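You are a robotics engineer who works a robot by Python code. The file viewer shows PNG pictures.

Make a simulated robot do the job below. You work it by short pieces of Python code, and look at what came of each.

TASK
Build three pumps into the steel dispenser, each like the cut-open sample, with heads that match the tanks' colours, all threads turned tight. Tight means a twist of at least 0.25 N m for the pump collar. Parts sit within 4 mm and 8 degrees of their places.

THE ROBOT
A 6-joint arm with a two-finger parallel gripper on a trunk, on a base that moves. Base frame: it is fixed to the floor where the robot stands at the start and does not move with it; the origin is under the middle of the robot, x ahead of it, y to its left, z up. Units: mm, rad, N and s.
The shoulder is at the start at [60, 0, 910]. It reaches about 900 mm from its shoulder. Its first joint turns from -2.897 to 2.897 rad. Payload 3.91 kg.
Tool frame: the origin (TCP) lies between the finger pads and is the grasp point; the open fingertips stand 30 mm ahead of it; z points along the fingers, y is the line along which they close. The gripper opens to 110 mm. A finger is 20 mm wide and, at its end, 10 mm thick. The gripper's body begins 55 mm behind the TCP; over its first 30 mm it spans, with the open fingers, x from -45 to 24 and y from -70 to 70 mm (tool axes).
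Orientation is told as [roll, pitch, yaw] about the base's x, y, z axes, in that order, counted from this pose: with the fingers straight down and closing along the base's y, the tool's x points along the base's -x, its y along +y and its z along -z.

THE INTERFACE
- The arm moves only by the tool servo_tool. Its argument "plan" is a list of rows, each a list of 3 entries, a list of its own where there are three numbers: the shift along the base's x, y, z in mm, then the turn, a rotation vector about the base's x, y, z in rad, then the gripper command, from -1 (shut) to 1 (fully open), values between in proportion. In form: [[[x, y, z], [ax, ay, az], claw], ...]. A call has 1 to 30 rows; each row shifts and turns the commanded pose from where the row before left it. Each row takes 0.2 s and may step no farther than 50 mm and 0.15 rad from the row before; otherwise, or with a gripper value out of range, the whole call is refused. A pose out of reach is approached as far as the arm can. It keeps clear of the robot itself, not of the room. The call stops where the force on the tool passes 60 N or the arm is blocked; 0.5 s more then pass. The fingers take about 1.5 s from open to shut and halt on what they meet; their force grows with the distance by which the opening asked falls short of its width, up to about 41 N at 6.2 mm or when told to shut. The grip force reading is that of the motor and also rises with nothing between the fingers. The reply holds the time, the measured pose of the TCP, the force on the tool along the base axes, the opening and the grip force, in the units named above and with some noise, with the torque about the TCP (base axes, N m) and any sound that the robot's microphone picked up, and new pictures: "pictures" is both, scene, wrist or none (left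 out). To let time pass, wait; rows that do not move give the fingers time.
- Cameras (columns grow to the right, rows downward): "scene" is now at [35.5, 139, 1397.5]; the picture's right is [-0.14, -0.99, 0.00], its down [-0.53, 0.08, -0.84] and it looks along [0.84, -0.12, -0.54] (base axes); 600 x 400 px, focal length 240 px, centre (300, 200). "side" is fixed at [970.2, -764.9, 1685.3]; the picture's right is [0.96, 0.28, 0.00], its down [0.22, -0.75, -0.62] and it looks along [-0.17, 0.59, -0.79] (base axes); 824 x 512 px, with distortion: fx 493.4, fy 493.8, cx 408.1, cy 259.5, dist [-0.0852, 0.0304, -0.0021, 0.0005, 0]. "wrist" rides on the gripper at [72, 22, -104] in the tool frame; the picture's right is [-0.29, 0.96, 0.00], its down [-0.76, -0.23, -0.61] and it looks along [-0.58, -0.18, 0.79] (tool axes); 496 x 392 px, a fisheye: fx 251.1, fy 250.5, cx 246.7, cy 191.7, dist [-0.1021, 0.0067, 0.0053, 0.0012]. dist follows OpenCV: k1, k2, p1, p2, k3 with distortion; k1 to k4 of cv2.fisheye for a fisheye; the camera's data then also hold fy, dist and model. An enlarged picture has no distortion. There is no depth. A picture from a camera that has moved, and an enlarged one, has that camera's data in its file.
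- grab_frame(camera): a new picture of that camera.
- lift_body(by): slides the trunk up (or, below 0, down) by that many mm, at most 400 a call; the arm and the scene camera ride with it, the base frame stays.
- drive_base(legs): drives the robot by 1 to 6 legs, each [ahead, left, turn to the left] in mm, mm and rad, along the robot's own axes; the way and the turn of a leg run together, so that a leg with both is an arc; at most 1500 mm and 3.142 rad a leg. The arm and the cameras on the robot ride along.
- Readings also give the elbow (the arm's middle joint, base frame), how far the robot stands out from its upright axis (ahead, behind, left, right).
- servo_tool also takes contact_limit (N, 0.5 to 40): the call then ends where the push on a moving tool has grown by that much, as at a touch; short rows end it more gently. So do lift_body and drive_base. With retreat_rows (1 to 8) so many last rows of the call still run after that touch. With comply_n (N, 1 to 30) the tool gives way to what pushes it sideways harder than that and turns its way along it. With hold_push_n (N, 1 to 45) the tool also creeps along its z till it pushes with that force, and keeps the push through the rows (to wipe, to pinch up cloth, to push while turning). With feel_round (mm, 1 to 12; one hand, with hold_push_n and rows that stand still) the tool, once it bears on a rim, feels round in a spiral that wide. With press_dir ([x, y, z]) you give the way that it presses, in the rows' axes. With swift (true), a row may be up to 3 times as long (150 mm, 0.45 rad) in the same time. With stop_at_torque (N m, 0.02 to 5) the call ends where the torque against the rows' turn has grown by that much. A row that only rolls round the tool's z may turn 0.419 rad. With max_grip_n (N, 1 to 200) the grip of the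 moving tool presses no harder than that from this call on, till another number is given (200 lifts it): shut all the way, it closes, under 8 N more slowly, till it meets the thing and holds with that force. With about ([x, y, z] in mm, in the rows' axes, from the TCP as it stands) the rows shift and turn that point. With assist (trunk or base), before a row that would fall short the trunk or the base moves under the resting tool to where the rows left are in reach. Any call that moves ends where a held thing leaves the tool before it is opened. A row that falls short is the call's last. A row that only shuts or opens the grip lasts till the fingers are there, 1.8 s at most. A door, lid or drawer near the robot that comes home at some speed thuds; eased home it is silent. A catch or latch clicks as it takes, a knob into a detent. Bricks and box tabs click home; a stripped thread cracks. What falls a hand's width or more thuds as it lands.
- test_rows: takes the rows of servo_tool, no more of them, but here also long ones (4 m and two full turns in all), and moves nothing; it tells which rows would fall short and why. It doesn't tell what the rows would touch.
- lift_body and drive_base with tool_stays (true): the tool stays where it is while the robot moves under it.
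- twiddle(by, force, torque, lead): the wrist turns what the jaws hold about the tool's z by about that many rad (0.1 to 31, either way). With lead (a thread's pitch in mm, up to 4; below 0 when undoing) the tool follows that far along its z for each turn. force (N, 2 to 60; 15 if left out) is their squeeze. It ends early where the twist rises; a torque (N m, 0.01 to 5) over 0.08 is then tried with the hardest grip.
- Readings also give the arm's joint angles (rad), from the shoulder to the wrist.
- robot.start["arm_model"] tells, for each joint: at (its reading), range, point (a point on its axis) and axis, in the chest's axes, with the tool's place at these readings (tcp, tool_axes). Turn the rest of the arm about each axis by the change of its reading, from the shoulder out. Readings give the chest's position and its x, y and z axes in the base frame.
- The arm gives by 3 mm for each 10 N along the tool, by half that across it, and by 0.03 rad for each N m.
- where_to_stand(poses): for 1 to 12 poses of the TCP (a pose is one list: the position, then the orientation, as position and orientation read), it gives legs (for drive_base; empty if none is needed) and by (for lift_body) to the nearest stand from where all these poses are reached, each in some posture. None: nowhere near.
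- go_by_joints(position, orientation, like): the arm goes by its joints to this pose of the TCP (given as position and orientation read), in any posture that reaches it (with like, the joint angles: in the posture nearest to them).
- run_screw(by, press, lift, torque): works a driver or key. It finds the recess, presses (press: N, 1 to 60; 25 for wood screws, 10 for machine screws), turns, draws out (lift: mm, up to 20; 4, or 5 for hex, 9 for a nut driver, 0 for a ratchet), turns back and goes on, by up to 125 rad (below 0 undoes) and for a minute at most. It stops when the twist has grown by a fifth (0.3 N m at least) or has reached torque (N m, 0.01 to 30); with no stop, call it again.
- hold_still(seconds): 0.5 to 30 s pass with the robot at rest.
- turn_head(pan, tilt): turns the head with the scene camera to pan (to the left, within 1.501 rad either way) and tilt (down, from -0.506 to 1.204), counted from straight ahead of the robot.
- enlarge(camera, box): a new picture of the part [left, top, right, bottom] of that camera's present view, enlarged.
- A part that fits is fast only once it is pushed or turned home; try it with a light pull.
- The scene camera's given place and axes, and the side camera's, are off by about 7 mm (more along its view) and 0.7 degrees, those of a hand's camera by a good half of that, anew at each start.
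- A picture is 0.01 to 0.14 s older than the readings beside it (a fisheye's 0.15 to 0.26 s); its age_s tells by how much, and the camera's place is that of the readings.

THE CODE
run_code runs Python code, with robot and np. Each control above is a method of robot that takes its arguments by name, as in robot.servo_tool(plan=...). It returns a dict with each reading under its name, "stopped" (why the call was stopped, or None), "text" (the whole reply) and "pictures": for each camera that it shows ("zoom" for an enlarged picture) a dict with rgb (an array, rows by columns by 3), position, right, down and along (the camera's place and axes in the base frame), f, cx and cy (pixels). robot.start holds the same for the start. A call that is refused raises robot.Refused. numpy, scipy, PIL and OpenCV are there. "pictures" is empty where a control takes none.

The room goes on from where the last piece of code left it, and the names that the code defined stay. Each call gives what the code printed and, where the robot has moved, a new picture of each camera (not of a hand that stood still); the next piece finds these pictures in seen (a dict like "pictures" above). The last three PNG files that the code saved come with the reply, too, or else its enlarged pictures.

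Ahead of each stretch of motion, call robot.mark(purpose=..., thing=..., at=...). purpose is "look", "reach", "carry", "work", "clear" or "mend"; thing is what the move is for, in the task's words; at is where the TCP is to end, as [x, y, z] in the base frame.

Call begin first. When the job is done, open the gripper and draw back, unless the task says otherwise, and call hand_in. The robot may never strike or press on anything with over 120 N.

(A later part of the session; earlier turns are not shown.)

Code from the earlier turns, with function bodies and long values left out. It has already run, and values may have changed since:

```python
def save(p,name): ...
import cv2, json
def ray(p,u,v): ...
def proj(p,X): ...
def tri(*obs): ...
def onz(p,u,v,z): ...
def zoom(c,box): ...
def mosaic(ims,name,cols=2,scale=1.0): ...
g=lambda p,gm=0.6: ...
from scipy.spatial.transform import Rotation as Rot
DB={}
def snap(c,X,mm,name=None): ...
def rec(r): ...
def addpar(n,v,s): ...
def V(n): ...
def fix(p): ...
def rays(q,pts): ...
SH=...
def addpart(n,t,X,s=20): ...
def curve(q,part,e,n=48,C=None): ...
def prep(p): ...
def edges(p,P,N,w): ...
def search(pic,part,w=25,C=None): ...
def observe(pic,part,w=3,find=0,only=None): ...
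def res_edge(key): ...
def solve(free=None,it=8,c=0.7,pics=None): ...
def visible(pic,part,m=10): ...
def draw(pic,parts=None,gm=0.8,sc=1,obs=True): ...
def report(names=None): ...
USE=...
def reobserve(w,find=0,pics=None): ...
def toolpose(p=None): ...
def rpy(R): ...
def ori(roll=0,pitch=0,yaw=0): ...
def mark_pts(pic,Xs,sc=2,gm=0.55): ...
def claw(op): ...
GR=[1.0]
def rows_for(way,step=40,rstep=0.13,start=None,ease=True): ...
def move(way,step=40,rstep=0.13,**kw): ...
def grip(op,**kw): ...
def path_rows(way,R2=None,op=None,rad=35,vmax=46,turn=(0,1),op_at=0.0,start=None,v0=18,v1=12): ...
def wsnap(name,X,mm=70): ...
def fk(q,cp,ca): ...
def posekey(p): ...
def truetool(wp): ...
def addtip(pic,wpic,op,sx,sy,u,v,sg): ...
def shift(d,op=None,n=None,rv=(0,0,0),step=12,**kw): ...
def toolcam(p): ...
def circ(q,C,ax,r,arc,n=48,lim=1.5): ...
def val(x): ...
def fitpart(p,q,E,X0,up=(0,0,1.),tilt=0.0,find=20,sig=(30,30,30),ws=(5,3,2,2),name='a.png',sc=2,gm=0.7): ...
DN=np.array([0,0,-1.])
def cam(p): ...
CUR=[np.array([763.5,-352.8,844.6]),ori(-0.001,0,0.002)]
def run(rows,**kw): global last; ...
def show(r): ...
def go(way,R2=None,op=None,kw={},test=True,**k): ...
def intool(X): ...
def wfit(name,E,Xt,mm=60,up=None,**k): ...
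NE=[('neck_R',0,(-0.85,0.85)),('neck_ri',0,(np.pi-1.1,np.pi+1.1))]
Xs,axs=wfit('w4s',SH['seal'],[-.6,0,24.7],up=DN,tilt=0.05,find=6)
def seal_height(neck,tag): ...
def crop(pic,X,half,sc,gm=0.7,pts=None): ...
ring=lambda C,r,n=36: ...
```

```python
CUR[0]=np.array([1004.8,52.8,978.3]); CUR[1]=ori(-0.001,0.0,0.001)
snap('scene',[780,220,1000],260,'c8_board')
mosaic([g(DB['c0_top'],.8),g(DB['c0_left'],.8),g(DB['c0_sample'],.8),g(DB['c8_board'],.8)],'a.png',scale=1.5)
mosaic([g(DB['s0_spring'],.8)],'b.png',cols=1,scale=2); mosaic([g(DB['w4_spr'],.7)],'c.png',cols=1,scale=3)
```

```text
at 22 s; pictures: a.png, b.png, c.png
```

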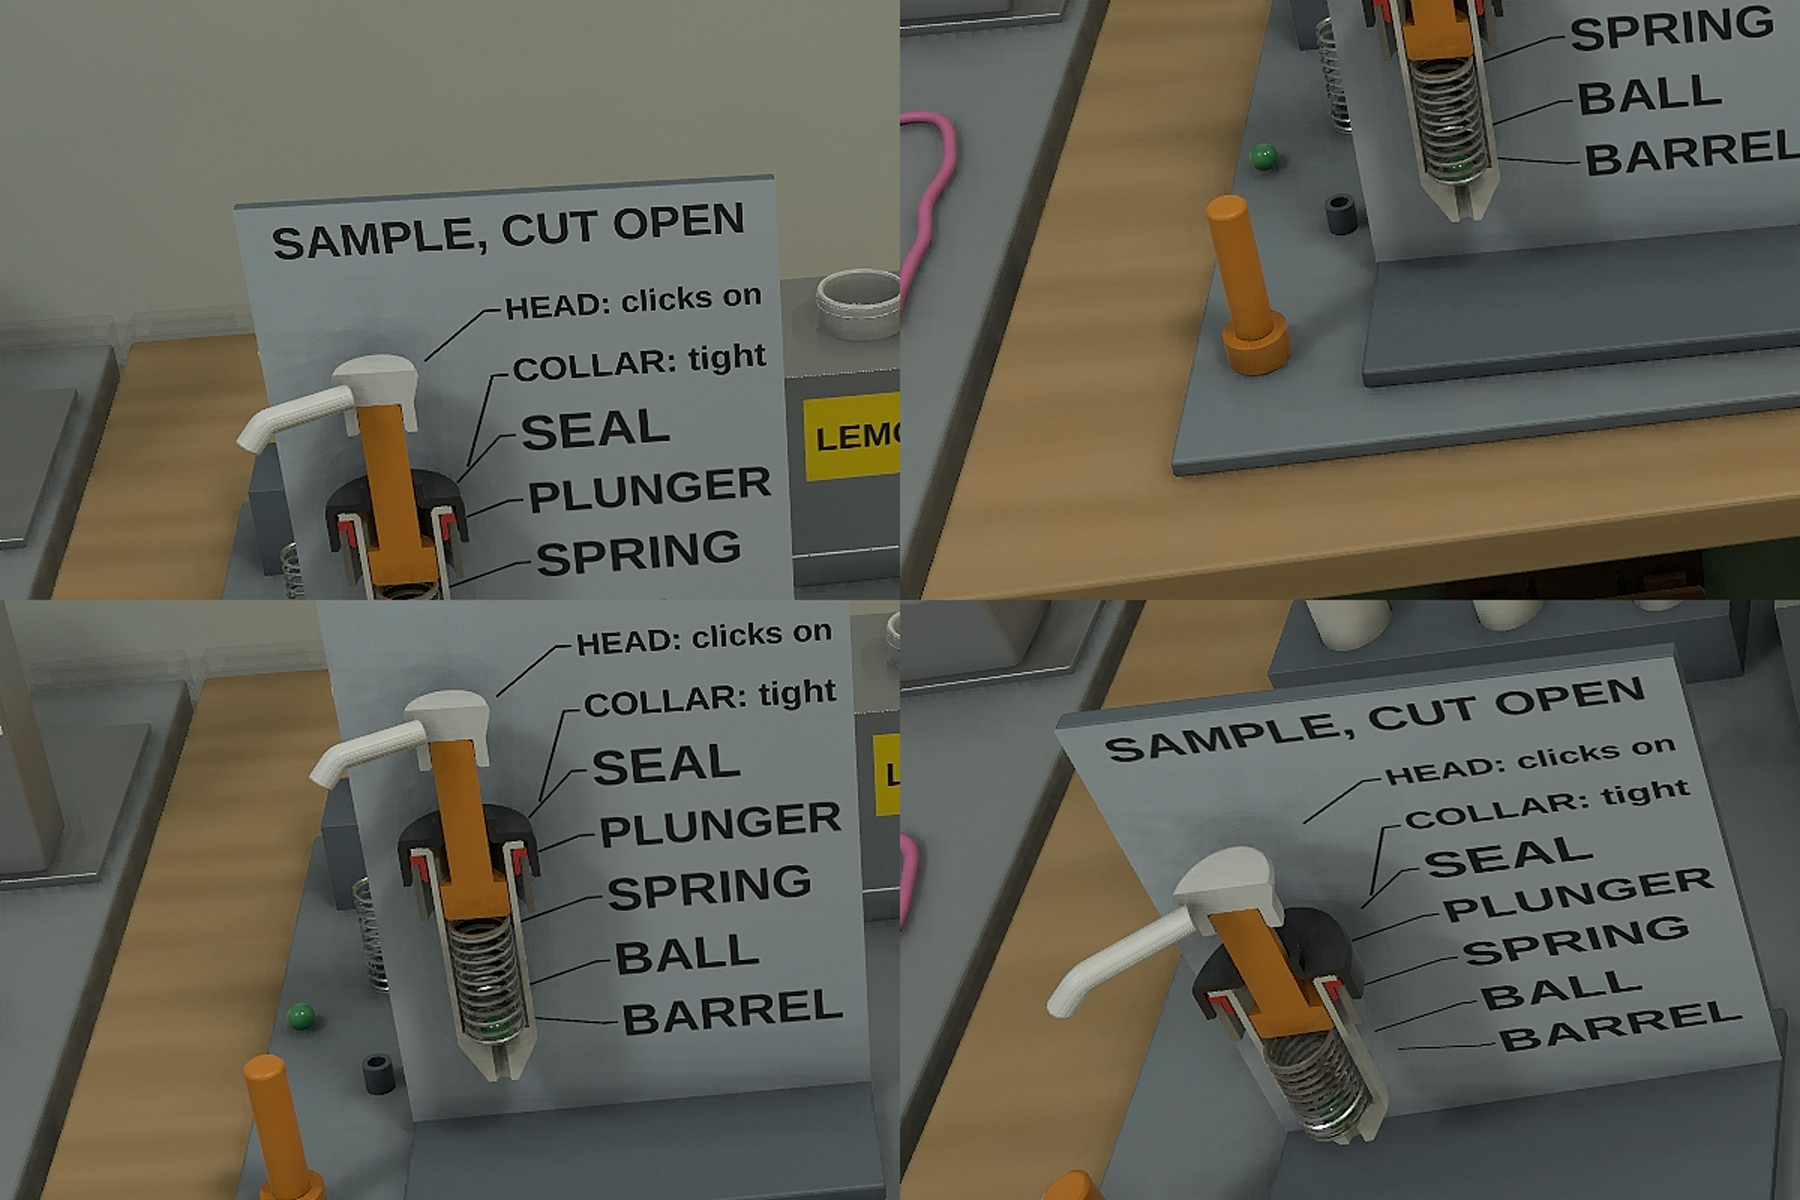

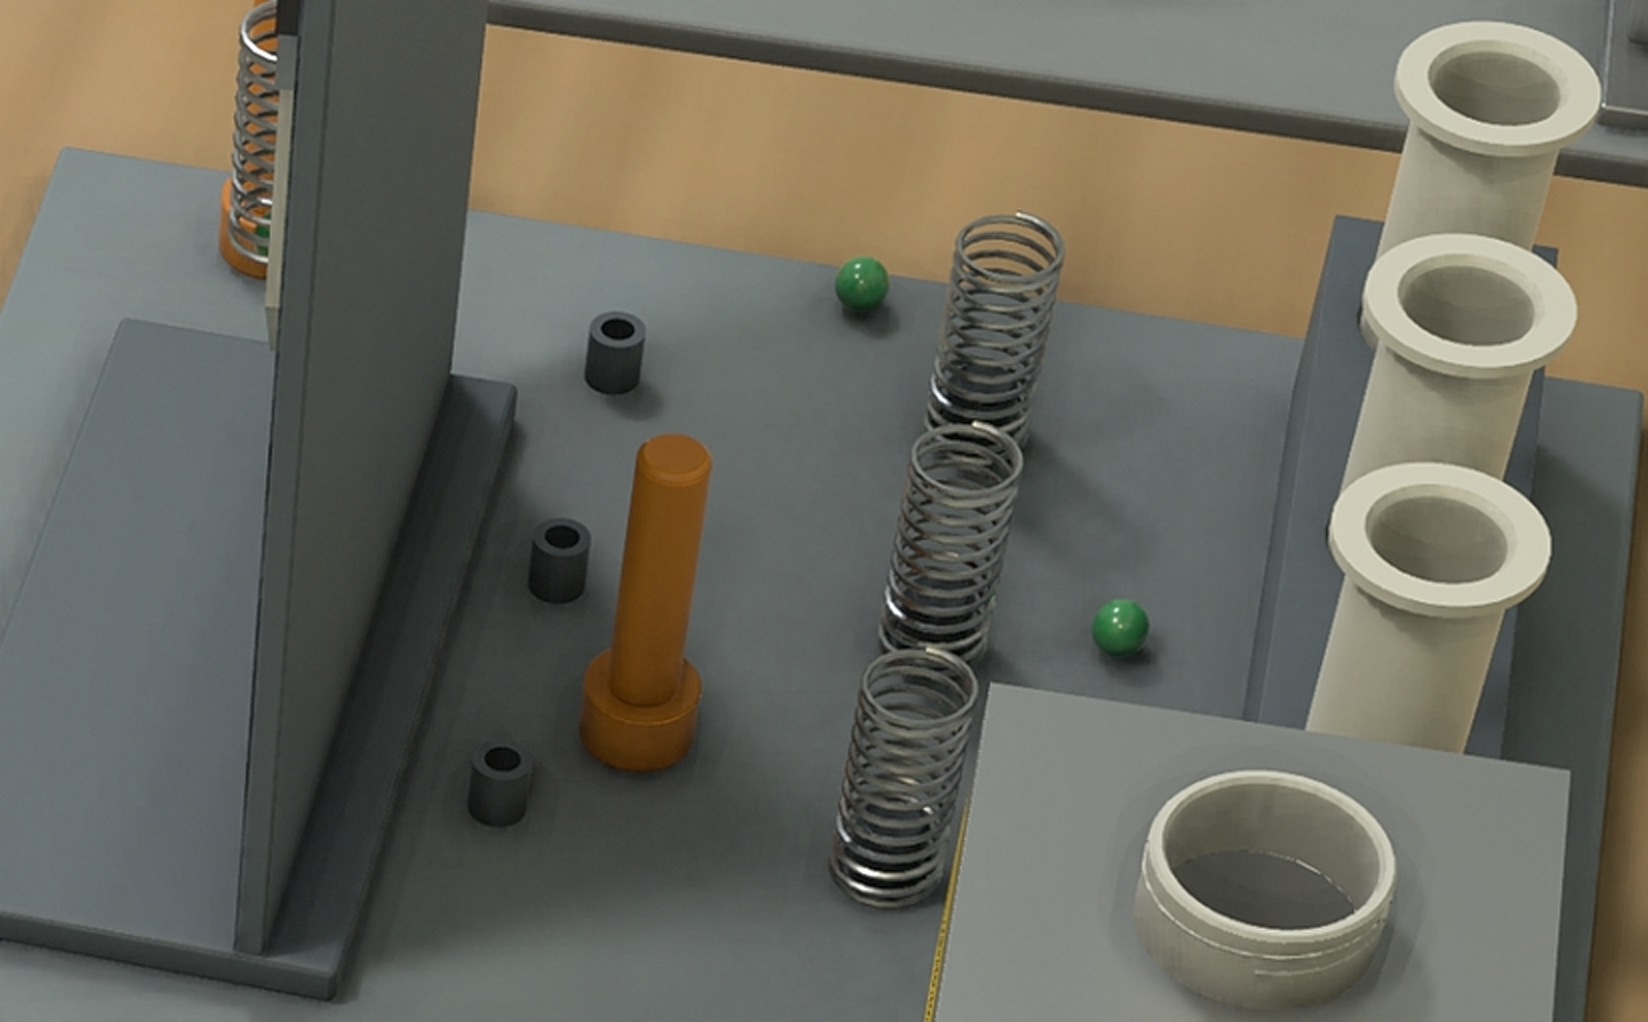

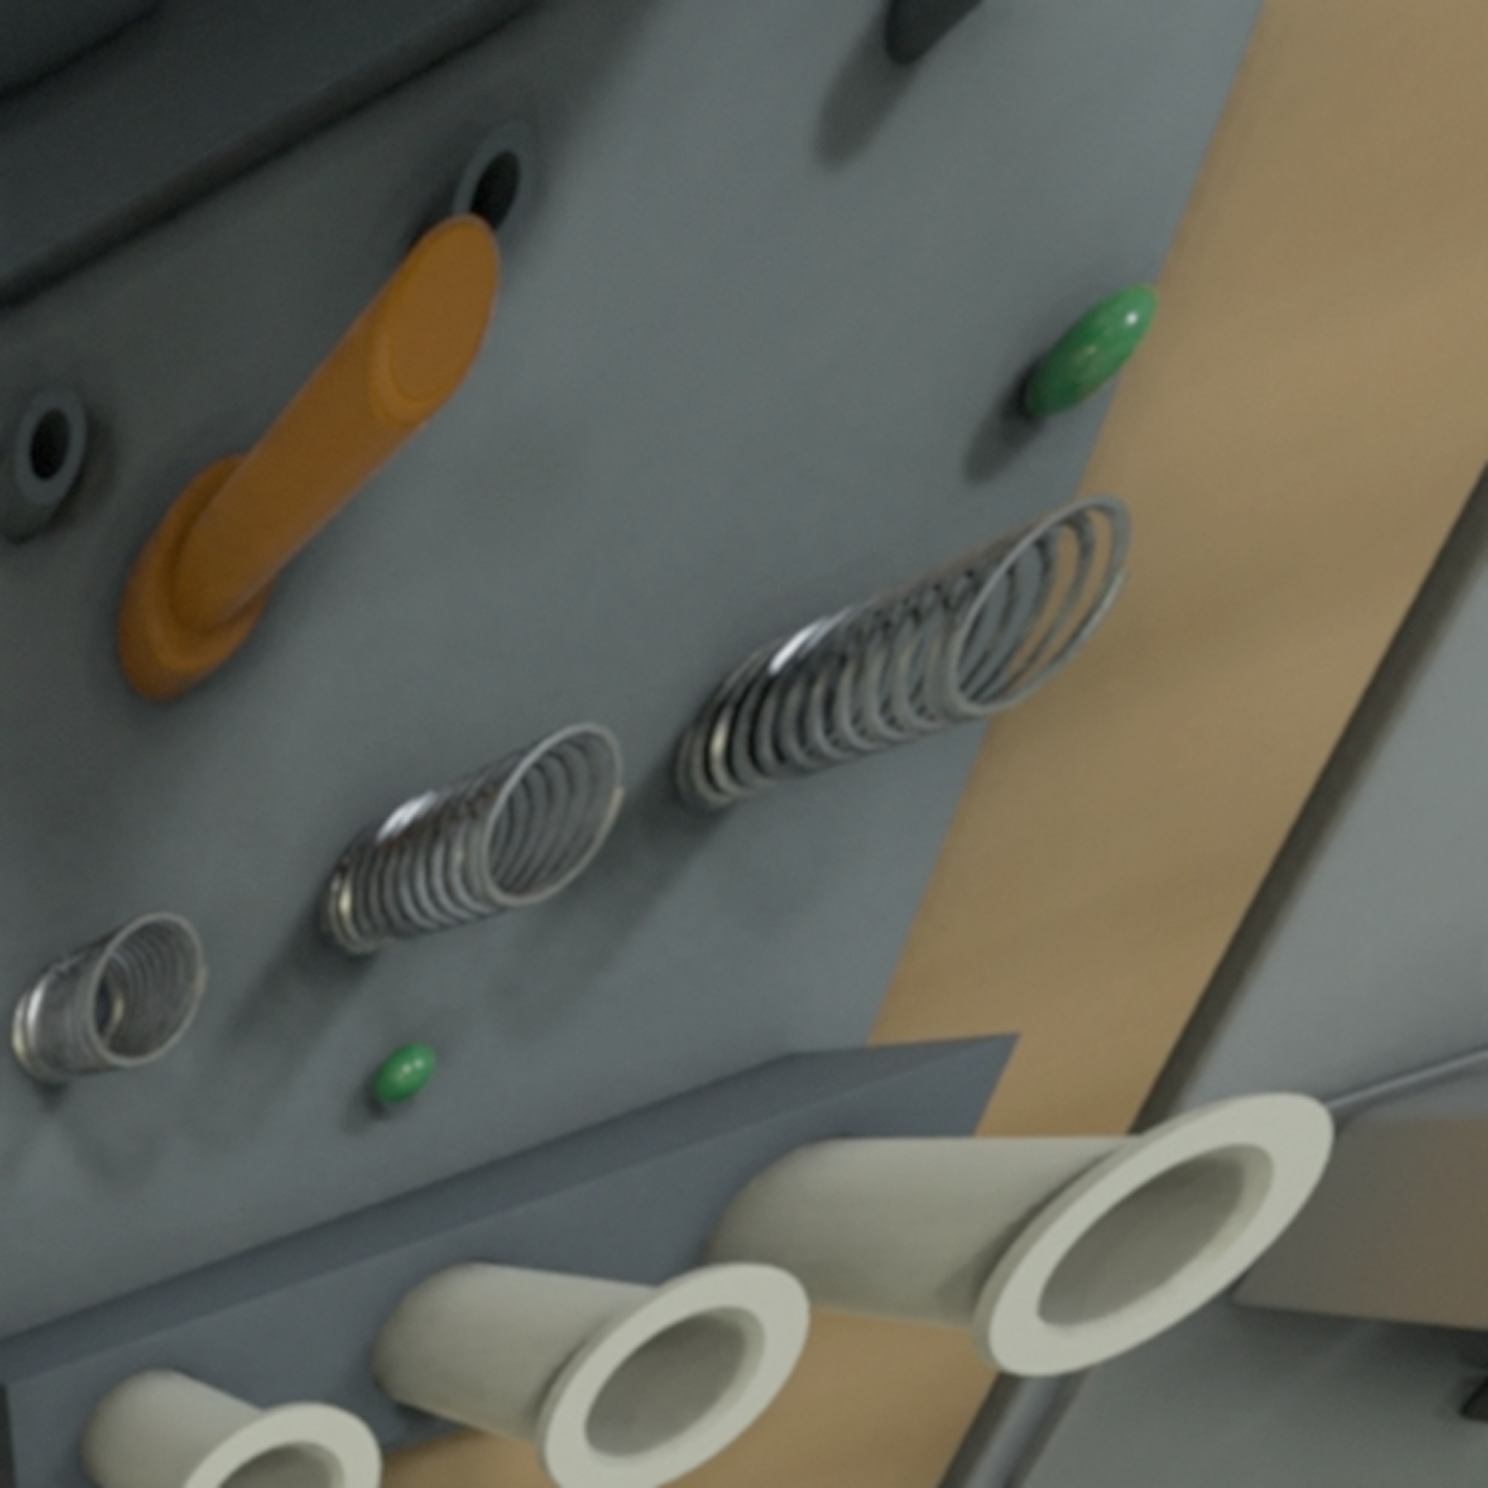

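```python
F=lambda n:fix(DB[n])
T={}
T['boardTL']=tri((F('c0_top'),234/1.5,210/1.5),(F('c8_board'),(1057-900)/1.5,(730-600)/1.5))
T['boardTR']=tri((F('c0_top'),774/1.5,179/1.5),(F('c8_board'),(1674-900)/1.5,(656-600)/1.5),(F('s0_board'),416,270))
T['spout']=tri((F('c0_top'),243/1.5,447/1.5),(F('c8_board'),(1058-900)/1.5,(1010-600)/1.5))
T['plL']=tri((F('c0_left'),(1227-900)/1.5,205/1.5),(F('c1_sample'),722-600,738-400))
T['plM']=tri((F('s0_spring'),675/2,456/2),(F('w4_spr'),440/3,312/3))
T['plR']=tri((F('s0_r1'),384,536-511),(F('c1_right'),827-600,271))
T['spr1']=tri((F('s0_spring'),921/2,686/2),(F('w4_spr'),148/3,990/3))
T['spr2']=tri((F('s0_spring'),967/2,461/2),(F('w4_spr'),552/3,815/3))
T['spr3']=tri((F('s0_spring'),1010/2,249/2),(F('w4_spr'),1040/3,606/3))
T['ballM']=tri((F('s0_spring'),1120/2,628/2),(F('w4_spr'),405/3,1073/3))
T['dispFR']=tri((F('c1_neck'),554,213),(F('s0_disp'),313,184))
T['dispFL']=tri((F('c1_neck'),48,286),(F('s0_spring'),991/2,683/2))
T['dispBL']=tri((F('c1_neck'),56,144),(F('s0_spring'),1570/2,770/2))
T['rackFL']=tri((F('s0_spring'),1336/2,215/2),(F('w4_spr'),1020/3,1034/3))
for k,v in T.items(): print(k,v)
for n,u,v in [('tube3',617,328),('tube2',561,537),('tube1',502,759)]: print(n,onz(F('s0_spring'),u/2,v/2,823))
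# the sample's cut plane
A=tri((F('c0_top'),357/1.5,406/1.5),(F('c8_board'),(1211-900)/1.5,(915-600)/1.5)); B=tri((F('c0_top'),376/1.5,586/1.5),(F('c8_board'),(1260-900)/1.5,(1038-600)/1.5)); print(A,B)
e=T['boardTL'][0]-T['boardTR'][0]; e[2]=0; e/=np.linalg.norm(e); nrm=np.cross(e,[0,0,1.]); print(e,nrm)
a=dict(f=1923.4,cx=780.,cy=192.,cam='scene',**{k:DB['c0_top'][k] for k in('position','right','down','along')}); q=fix(a); O=(A[0]+B[0])/2
def cut(u,v):
    o,d=ray(q,190+u/4,20+v/4); X=o+d*((O-o)@nrm)/(d@nrm); return np.array([(X-O)@e,X[2]])
pts=dict(headTL=(148,92),headTR=(452,76),stemTL=(241,205),stemTR=(393,197),headBL=(206,310),headBR=(453,292),bossTL=(250,492),colTL=(135,555),colTR=(605,522),colBL=(149,719),colBR=(636,681),colBLi=(173,717),flTL=(170,588),flTR=(575,560),sealTL=(166,613),sealBL=(218,703),neckBL=(208,843),pistTL=(277,717),pistTR=(513,703),pistBL=(298,841),pistBR=(531,826),floorL=(362,1242),floorR=(594,1220),coneL=(340,1280),coneR=(627,1258),tipL=(448,1418),tipR=(560,1410))
C={k:cut(*v) for k,v in pts.items()}; y0=(C['pistTL'][0]+C['pistTR'][0])/2; z0=(C['flTL'][1]+C['flTR'][1])/2
for k,v in C.items(): print(k,v-[y0,z0])
```

```text
boardTL (array([ 802.  ,  300.97, 1087.42]), [0.2, 0.2])
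boardTR (array([ 805.97,  101.79, 1086.96]), [0.4, 0.1, 0.3])
spout (array([ 747.73,  301.7 , 1017.57]), [0.4, 0.4])
plL (array([754.  , 344.4 , 888.17]), [0.3, 0.3])
plM (array([871.02, 201.84, 888.24]), [0.3, 0.3])
plR (array([ 827.42, -252.78,  887.15]), [0.5, 0.5])
spr1 (array([931.43, 175.7 , 861.49]), [0.2, 0.2])
spr2 (array([928.77, 251.16, 860.28]), [0.3, 0.3])
spr3 (array([926.17, 328.21, 858.66]), [0.2, 0.2])
ballM (array([968.7 , 260.69, 814.17]), [0.1, 0.1])
dispFR (array([ 963.84, -194.27,  927.76]), [0.3, 0.3])
dispFL (array([947.86, 103.37, 929.2 ]), [0.2, 0.2])
dispBL (array([1057.02,  109.75,  928.51]), [0.2, 0.2])
rackFL (array([995.35, 360.13, 858.98]), [0.0, 0.0])
tube3 [841.42 321.49 823.  ]
tube2 [843.91 246.17 823.  ]
tube1 [846.49 171.52 823.  ]
(array([ 774.64,  263.69, 1017.42]), [0.4, 0.4]) (array([774.31, 268.81, 937.78]), [0.8, 0.8])
[-0.02  1.    0.  ] [ 1.    0.02 -0.  ]
headTL [15.08 60.4 ]
headTR [-16.1   59.85]
stemTL [ 7.55 46.34]
stemTR [-8.18 46.03]
headBL [12.95 34.07]
headBR [-12.89  34.11]
bossTL [11.57 11.41]
colTL [24.73  4.65]
colTR [-25.37   4.33]
colBL [ 26.34 -16.23]
colBR [-26.3  -16.25]
colBLi [ 23.76 -16.22]
flTL [21.68  0.18]
flTR [-21.6   -0.18]
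sealTL [22.56 -2.93]
sealBL [ 18.74 -14.88]
neckBL [ 22.41 -32.9 ]
pistTL [ 12.73 -17.27]
pistTR [-12.73 -17.85]
pistBL [ 12.73 -33.58]
pistBR [-12.68 -34.08]
floorL [ 13.15 -88.65]
floorR [-13.12 -88.4 ]
coneL [ 16.32 -93.72]
coneR [-16.2  -94.17]
tipL [   6.81 -114.78]
tipR [  -6.02 -115.08]
at 22 s; pictures: none, as the robot has not moved
```

```python
for n in ['plL','plM','plR']: addpart(n,'pl',np.r_[T[n][0][:2],888.0])
for n in ['spr1','spr2','spr3']: addpart(n,'spr',np.r_[T[n][0][:2],861.5])
addpart('ballM','ball',T['ballM'][0])
MAT=808.0
def box_pts(x,y,z,s=6):
    gx,gy,gz=[np.linspace(a,b,max(2,int(abs(b-a)/s)+1)) for a,b in (x,y,z)]; G=np.stack(np.meshgrid(gx,gy,gz,indexing='ij'),-1)
    m=np.zeros(G.shape[:3],bool); m[[0,-1]]=1; m[:,[0,-1]]=1; m[:,:,[0,-1]]=1; return G[m]
def cyl_pts(a,b,r,s=10):
    a=np.array(a,float);b=np.array(b,float);d=b-a;L=np.linalg.norm(d);d/=L;u=np.cross(d,[.3,.5,.8]);u/=np.linalg.norm(u);v=np.cross(d,u);th=np.linspace(0,2*np.pi,28,endpoint=False)
    return np.vstack([a+d*t+r*(np.outer(np.cos(th),u)+np.outer(np.sin(th),v)) for t in np.linspace(0,L,max(2,int(L/s)+1))])
def hand_pts(op):
    h=op/2; H={}
    H['finger']=np.vstack([box_pts((-10,10),(s*h,s*(h+10)),(14,31.4),4) for s in(1,-1)]+[box_pts((-11,11),(s*h,s*(h+15)),(-55,14),5) for s in(1,-1)])
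    H['body']=np.vstack([box_pts((-24,24),(-max(55,h+15),max(55,h+15)),(-115,-55)),box_pts((-46,-24),(-22,22),(-115,-70))])
    H['wrist']=cyl_pts([0,0,-115],[0,0,-205],42)
    H['cam']=np.vstack([box_pts((58,100),(2,48),(-135,-92)),cyl_pts([80,24,-120],[35,10,-160],12)])
    return H
OB={}
def obox(n,c,half,yaw): OB[n]=('b',np.array(c,float),np.array(half,float),yaw)
def ocyl(n,c,r,z0,z1): OB[n]=('c',np.array(c[:2],float),r,z0,z1)
obox('board',[807,201.4,948],[3.5,100,140],0.02); obox('foot',[779,201,812],[46,100,5],0.02); obox('disp',[1010.4,-42.3,868],[55,149,60.5],0.0537); obox('rack',[1024,252.7,833],[26,109,26],0.032)
ocyl('sample',[774.5,256],27,850,1032); obox('spout',[760,282,1022],[15,27,12],0)
for n in ['plL','plM','plR']: ocyl(n,V(n),8,MAT,888); ocyl(n+'b',V(n),13,MAT,824)
for n in ['spr1','spr2','spr3']: ocyl(n,V(n),12.5,MAT,862)
for n in ['ballL','ballM','ballR']: ocyl(n,V(n),6,MAT,820.3)
for n in ['bar1','bar2','bar3']: ocyl(n,V(n),21.5,850,923.3)
for n in ['neckY','neckB','neckP']: ocyl(n,V(n),23,928,950.3)
for n in ['col1','col2','col3']: ocyl(n,V(n),26.5,MAT,836)
for n in ['headY','headB','headP']: ocyl(n,V(n),16,MAT,835); obox(n+'s',V(n)+[-33,0,-10],[22,8,10],0)
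for n in ['seal1','seal3']: ocyl(n,V(n),22.2,MAT,820.3)
for n,c in [('t1',[846.5,171.5]),('t2',[843.9,246.2]),('t3',[841.4,321.5])]: ocyl(n,c,6.5,MAT,824)
def sdist(o,X):
    if o[0]=='b':
        c,s=np.cos(o[3]),np.sin(o[3]); d=X-o[1]; d=np.abs(np.stack([c*d[:,0]+s*d[:,1],-s*d[:,0]+c*d[:,1],d[:,2]],1))-o[2]
    else: d=np.stack([np.linalg.norm(X[:,:2]-o[1],axis=1)-o[2],np.abs(X[:,2]-(o[3]+o[4])/2)-(o[4]-o[3])/2],1)
    return (np.linalg.norm(np.maximum(d,0),axis=1)+np.minimum(d.max(1),0)).min()
SHO=[np.array([419.5,-187,1129.])]
def arm(P,R,S=None):
    S=SHO[0] if S is None else S; W=P-205*R[:,2]; d=W-S; L=np.linalg.norm(d); l1,l2=365.2,337.3
    if L>l1+l2: return None
    a=(l1*l1-l2*l2+L*L)/(2*L); h=np.sqrt(l1*l1-a*a); u=d/L; up=np.array([0,0,1.])-u*u[2]; up/=np.linalg.norm(up)
    return W,S+u*a+up*h,L
def clear(P,R,op,skip=(),S=None,top=3,held=None):
    H={k:P+v@R.T for k,v in hand_pts(op).items()}; A=arm(P,R,S)
    if held is not None: H['held']=P+held@R.T
    if A is None: return [(-999,'reach','')]
    W,E,L=A; H['fore']=cyl_pts(W,E,45); lat=np.cross(W-(SHO[0] if S is None else S),[0,0,1.]); lat/=np.linalg.norm(lat); H['joint']=cyl_pts(W-45*lat,W+45*lat,40)
    out=sorted([(round(float(sdist(o,X)),1),k,n) for n,o in OB.items() if n not in skip for k,X in H.items()])
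    return out[:top]
def path_clear(rows,op,skip=(),start=None,held=None,S=None,top=4):
    P,R=start or (CUR[0].copy(),CUR[1].copy()); best={}
    for i,(d,rv,c) in enumerate(rows):
        for _ in range(2):
            P=P+np.array(d)/2; R=Rot.from_rotvec(np.array(rv)/2).as_matrix()@R
            for x,k,n in clear(P,R,op,skip,S,held=held):
                if x<best.get((k,n),(1e9,))[0]: best[(k,n)]=(x,i)
    return sorted([(v[0],k[0],k[1],v[1]) for k,v in best.items()])[:top]
def plan(way,R2=None,op=None,**k): return path_rows(way,R2,op,start=(CUR[0].copy(),CUR[1].copy()),**k)
def fly(rows,op,skip=(),held=None,margin=3,**kw):
    c=path_clear(rows,op,skip,held=held); print('clearance',c); assert c[0][0]>margin,'too close'
    t=robot.test_rows(plan=rows[:30])['text']; assert t.startswith('every row'),t
    return run(rows,**kw)
report(['seal1','seal3'])
S=V('seal1').copy(); RY=ori(yaw=0.45)
print(clear(S+[0,0,26.4],RY,56,skip=['seal1']), clear(V('seal3')+[0,0,26.4],RY,56,skip=['seal3']))
robot.mark(purpose='reach',thing='seal',at=(S+[0,0,26.4]).tolist())
rows=plan([CUR[0]+[0,0,45],[S[0],S[1],1000],S+[0,0,26.4+20]],RY,op=56,rad=60,turn=(0.1,0.8))
fly(rows,56,skip=['neckY'])
X,_=wfit('w9',SH['seal'],intool(S),find=20); mosaic([fitpart.im],'a.png',cols=1)
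```

```text
seal1 [ 900.56 -242.04  820.08] +- [0.58 0.56 0.73]
seal3 [ 955.36 -412.43  819.9 ] +- [0.66 0.62 0.76]
[(8.8, 'finger', 'headB'), (31.4, 'finger', 'headBs'), (31.5, 'body', 'disp')] [(22.3, 'finger', 'headP'), (32.8, 'finger', 'col3'), (48.5, 'finger', 'headPs')]
clearance [(10.3, 'finger', 'headB', 11), (15.9, 'finger', 'seal1', 11), (31.0, 'finger', 'disp', 0), (32.4, 'finger', 'headBs', 11)]
t 25.4 stop None P [ 900.49 -240.26  868.13] cur [ 900.56 -242.04  866.48] rpy [0.003, 0.0, 0.448] F [0.7, -0.8, 0.3] T [0.02, -0.01, -0.03] op 56.0 0.0 q [0.12, 1.01, 0.0, 1.44, 0.0, 0.7, -0.56]
w9 in tool [-1.13 -0.13 46.68] expected [-0.  -0.  46.4] axis [    0.     0. -1000.] (136, 144, 0.16)
at 25 s; pictures: scene, wrist, side, a.png
```

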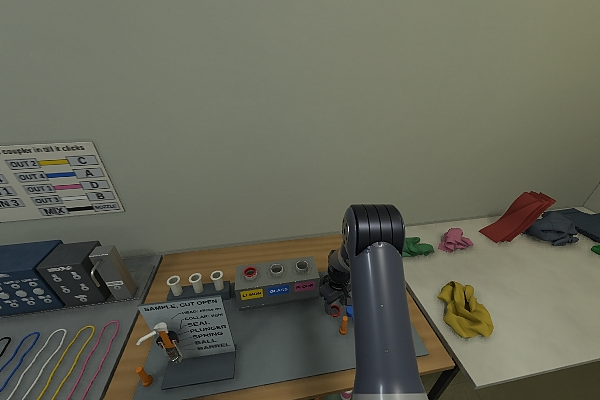

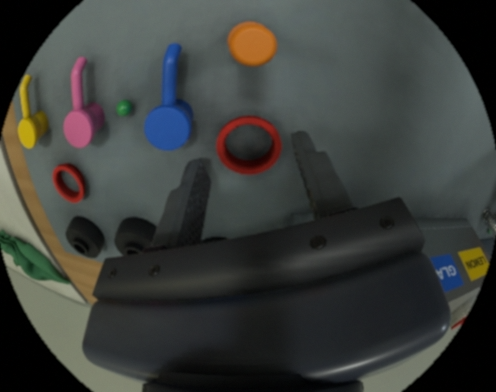

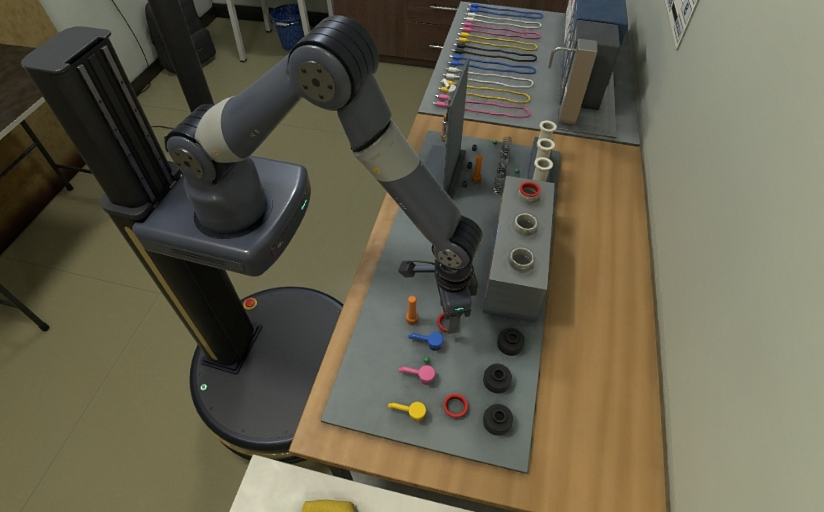

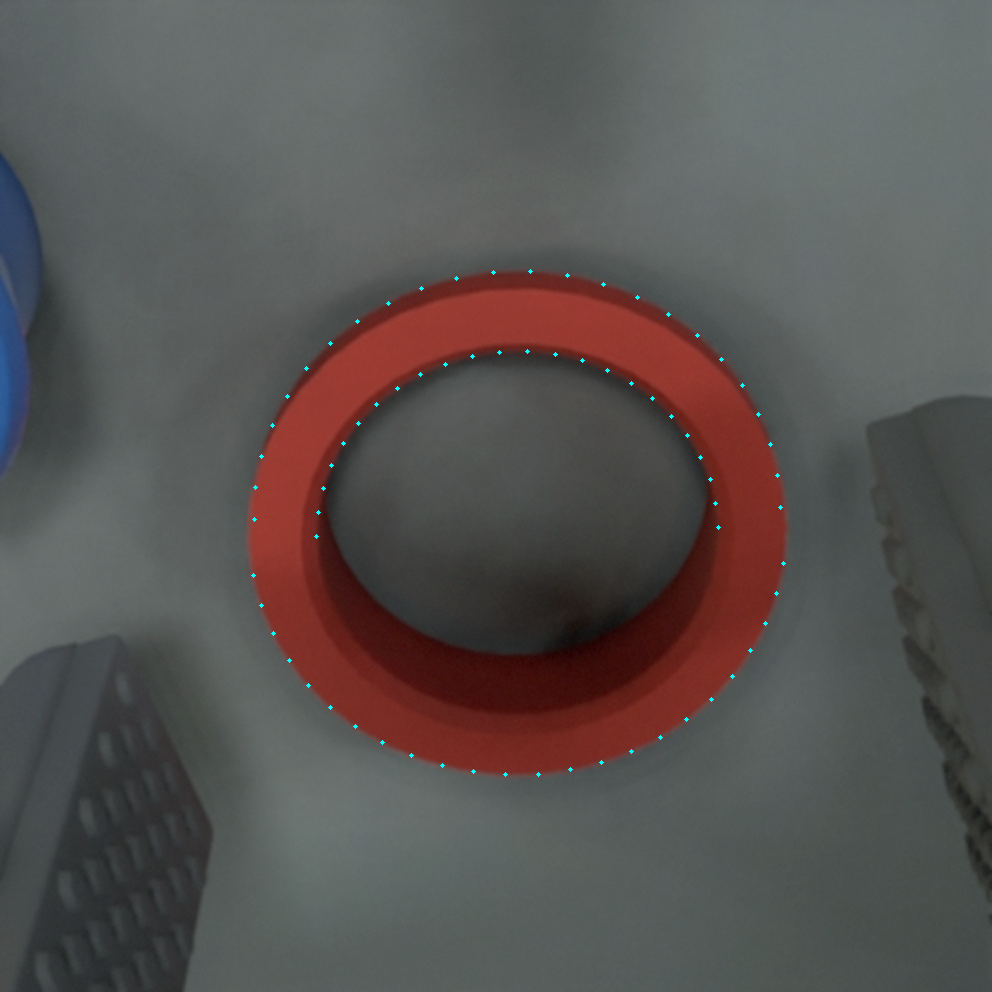

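```python
USE['w9']=['seal1']; observe('w9','seal1',3,20)
for n in ['headB','headP','ballR','seal3']:
    wsnap('w9_'+n,V(n),60); USE['w9_'+n]=[n]; observe('w9_'+n,n,3,15)
wsnap('w9_pl',V('plR'),40)
def descend(X,want,n=3,op=None,**kw):
    """shift so that the thing seen at X (tool frame) comes to 'want'"""
    d=CUR[1]@(np.array(X)-np.array(want,float)); lat=d*[1,1,0]; c=GR[0] if op is None else claw(op)
    w={2:[.6,.4],3:[.4,.4,.2],4:[.25,.35,.25,.15]}[n]
    return run([[(lat*(i==0)+[0,0,d[2]*w[i]]).tolist(),[0,0,0],c] for i in range(n)],**kw)
CUR[0]=S-CUR[1]@X
descend(X,[0,0,26.2]); grip(0,max_grip_n=12)
Xs,axs=wfit('w10',SH['seal'],[0,0,26.2],up=DN,tilt=0.05,find=10); OB.pop('seal1')
N=V('neckB').copy(); H=N+[0,0,32]-CUR[1]@Xs
robot.mark(purpose='carry',thing='seal',at=(H-[0,0,26]).tolist())
held=cyl_pts([0,0,26],[0,0,38.5],22.2)
fly(plan([CUR[0]+[0,0,170],H+[0,0,32],H],rad=60),43,held=held)
Xs,axs=wfit('w11s',SH['seal'],Xs,up=DN,tilt=0.05,find=6); i1=fitpart.im
Xn,axn=wfit('w11n',NE,intool(N),find=15); mosaic([i1,fitpart.im],'a.png')
```

```text
t 26.4 stop None P [ 902.74 -241.89  844.96] cur [ 900.56 -242.04  846.28] rpy [0.004, 0.001, 0.451] F [-0.6, 0.1, -0.2] T [0.01, -0.03, 0.01] op 56.0 0.0 q [0.12, 1.06, 0.0, 1.42, 0.0, 0.67, -0.56]
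t 27.7 stop None P [ 902.4  -241.84  846.89] cur [ 900.56 -242.04  846.28] rpy [0.001, -0.0, 0.449] F [0.3, 0.9, -0.1] T [-0.02, 0.0, 0.01] op 42.8 7.4 q [0.12, 1.06, 0.0, 1.42, 0.0, 0.67, -0.56]
   >> mean force: [-0.08, 0.14, 0.02]
w10 in tool [ 0.71 -0.14 25.96] expected [ 0.   0.  26.2] axis [   9.8     8.3  -999.92] (128, 135, 0.21)
clearance [(12.2, 'finger', 'headB', 0), (15.0, 'held', 'neckB', 10), (17.8, 'held', 'headB', 0), (22.1, 'finger', 'neckB', 10)]
t 30.4 stop None P [1012.58  -40.61 1003.39] cur [1010.83  -41.83 1003.75] rpy [-0.001, 0.002, 0.449] F [-0.3, 0.5, -0.5] T [0.01, -0.05, -0.03] op 42.8 7.6 q [-0.23, 1.04, 0.0, 0.84, 0.0, 1.26, -0.21]
w11s in tool [ 0.76 -0.15 25.94] expected [ 0.71 -0.14 25.96] axis [   9.45   10.44 -999.9 ] (128, 134, 0.16)
w11n in tool [ 1.93 -1.11 56.27] expected [ 0.71 -0.14 57.96] axis [   -0.    -0. -1000.] (95, 95, 0.2)
at 30 s; pictures: scene, wrist, side, a.png
```

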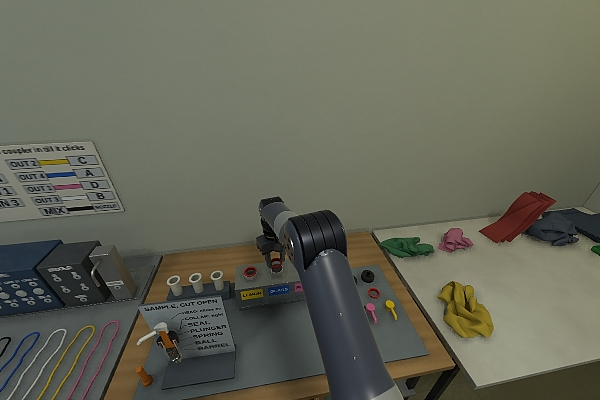

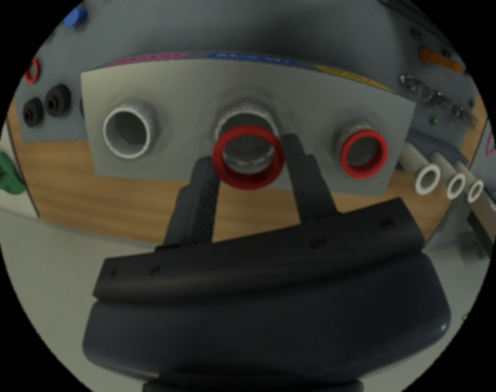

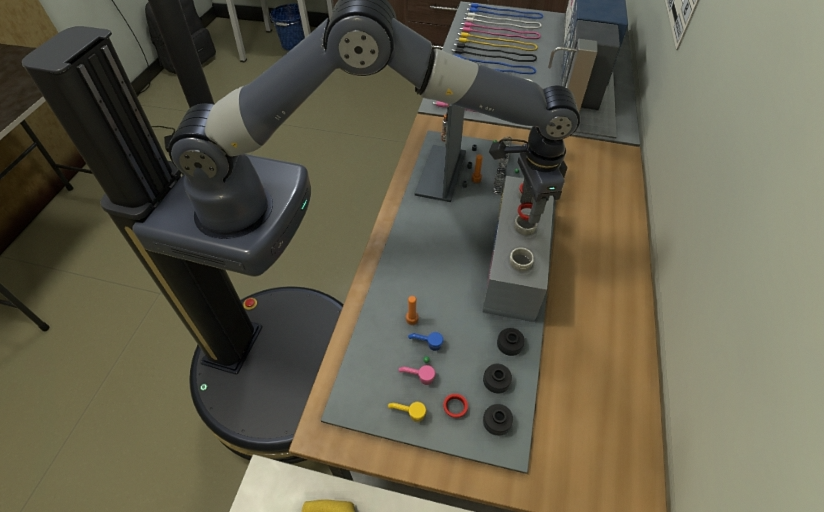

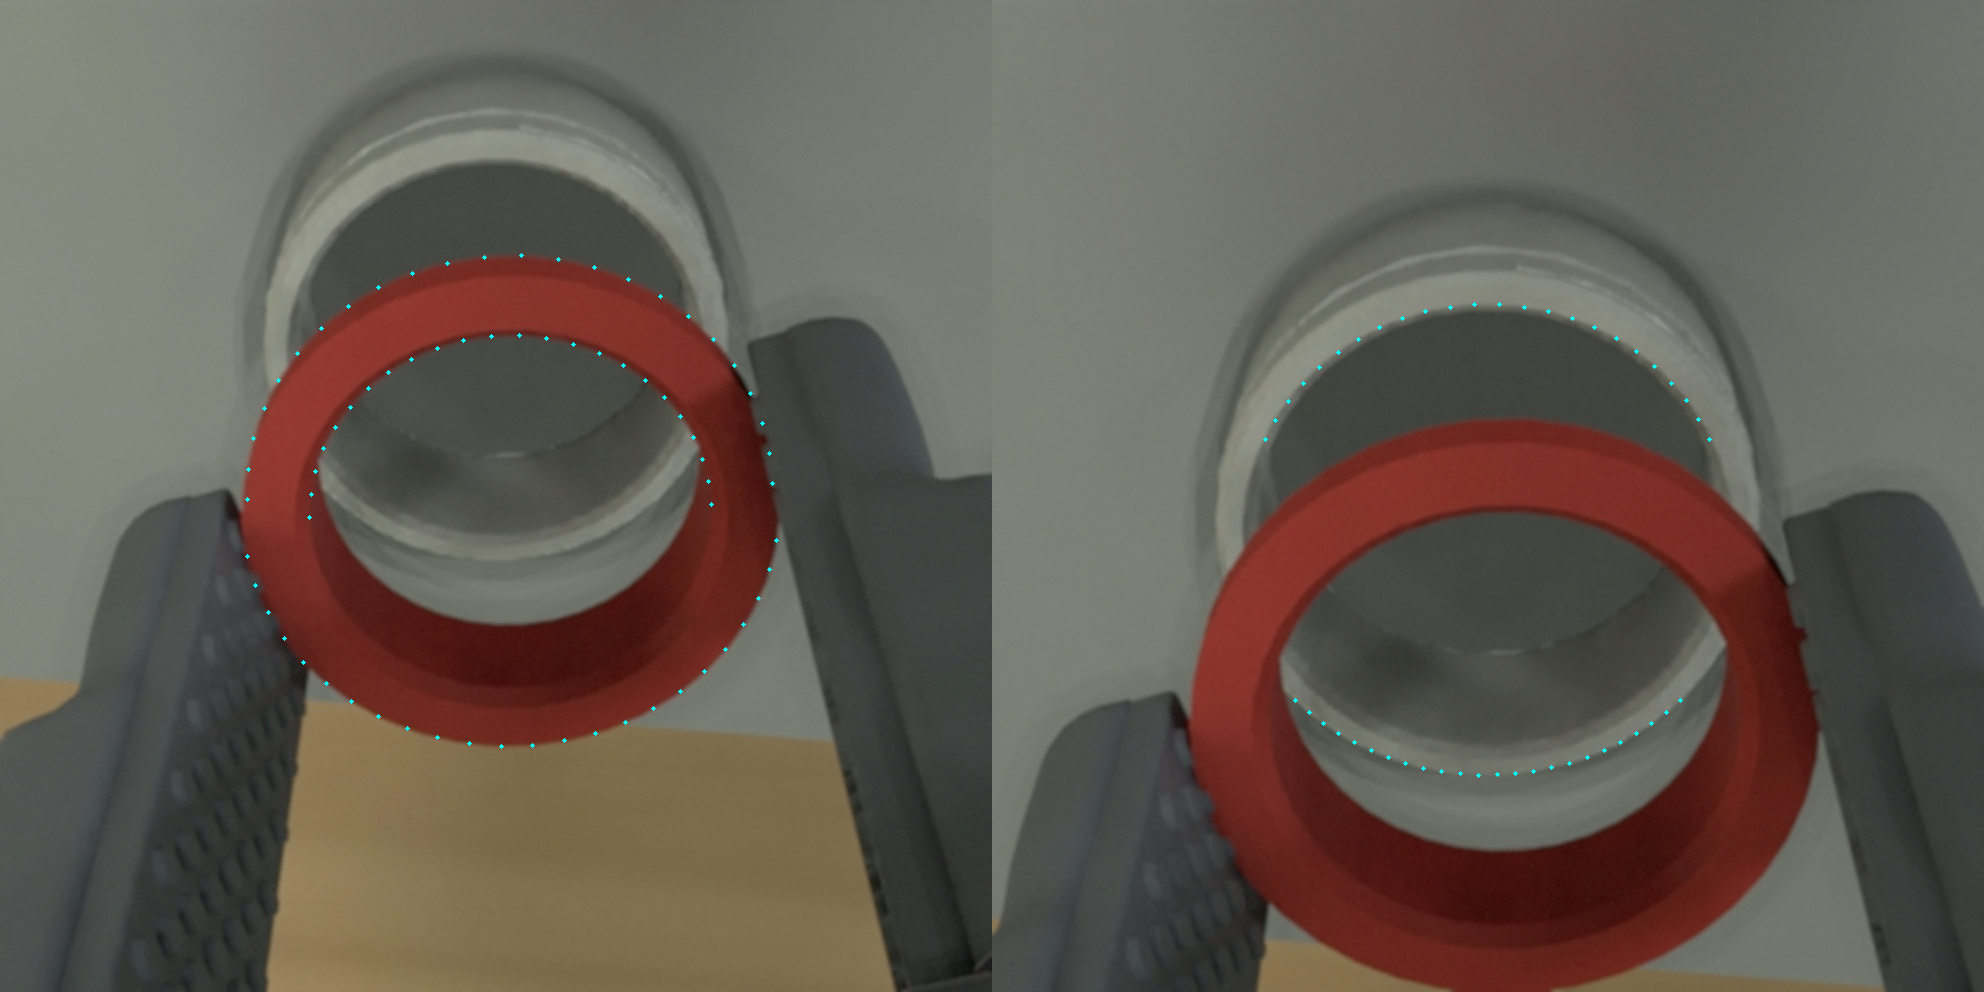

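```python
wsnap('w11_neckP',V('neckP'),60); USE['w11_neckP']=['neckP']; observe('w11_neckP','neckP',3,15)
wsnap('w11_bar1',V('bar1'),60); USE['w11_bar1']=['bar1']; observe('w11_bar1','bar1',3,15)
CUR[0]=N-CUR[1]@Xn
r=descend(Xn,[Xs[0],Xs[1],32.2],n=4,contact_limit=6)
if not r['stopped'] and r['force'][2]<3:
    robot.mark(purpose='clear',thing='seal',at=CUR[0].tolist()); grip(56,max_grip_n=200)
seal_height('neckB','12')
Xs2,_=wfit('w12s',SH['seal'],Xs+[0,0,2],up=DN,tilt=0.05,find=15); mosaic([fitpart.im],'a.png',cols=1)
```

```text
t 32.6 stop None P [1011.01  -41.77  979.95] cur [1010.87  -41.8   977.99] rpy [0.0, -0.003, 0.451] F [3.5, 1.7, 0.4] T [0.07, -0.13, -0.04] op 43.1 8.1 q [-0.23, 1.07, 0.0, 0.86, 0.0, 1.21, -0.21]
t 33.6 stop None P [1010.74  -41.85  979.99] cur [1010.87  -41.8   977.99] rpy [-0.0, -0.002, 0.451] F [0.3, 0.2, 0.2] T [-0.02, -0.01, 0.01] op 56.0 0.0 q [-0.23, 1.07, 0.0, 0.86, 0.0, 1.21, -0.21]
   >> mean force: [-0.08, 0.64, 0.13]
side [ 0.01 -0.01  3.93] (48, 48, 0.06)
scene [ 0.16 -0.49  4.83] (144, 144, 0.16)
w12s in tool [-0.04 -0.19 29.85] expected [ 0.76 -0.15 27.94] axis [    1.52     1.94 -1000.  ] (137, 143, 0.25)
at 34 s; pictures: scene, wrist, side, b.png, a.png
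```

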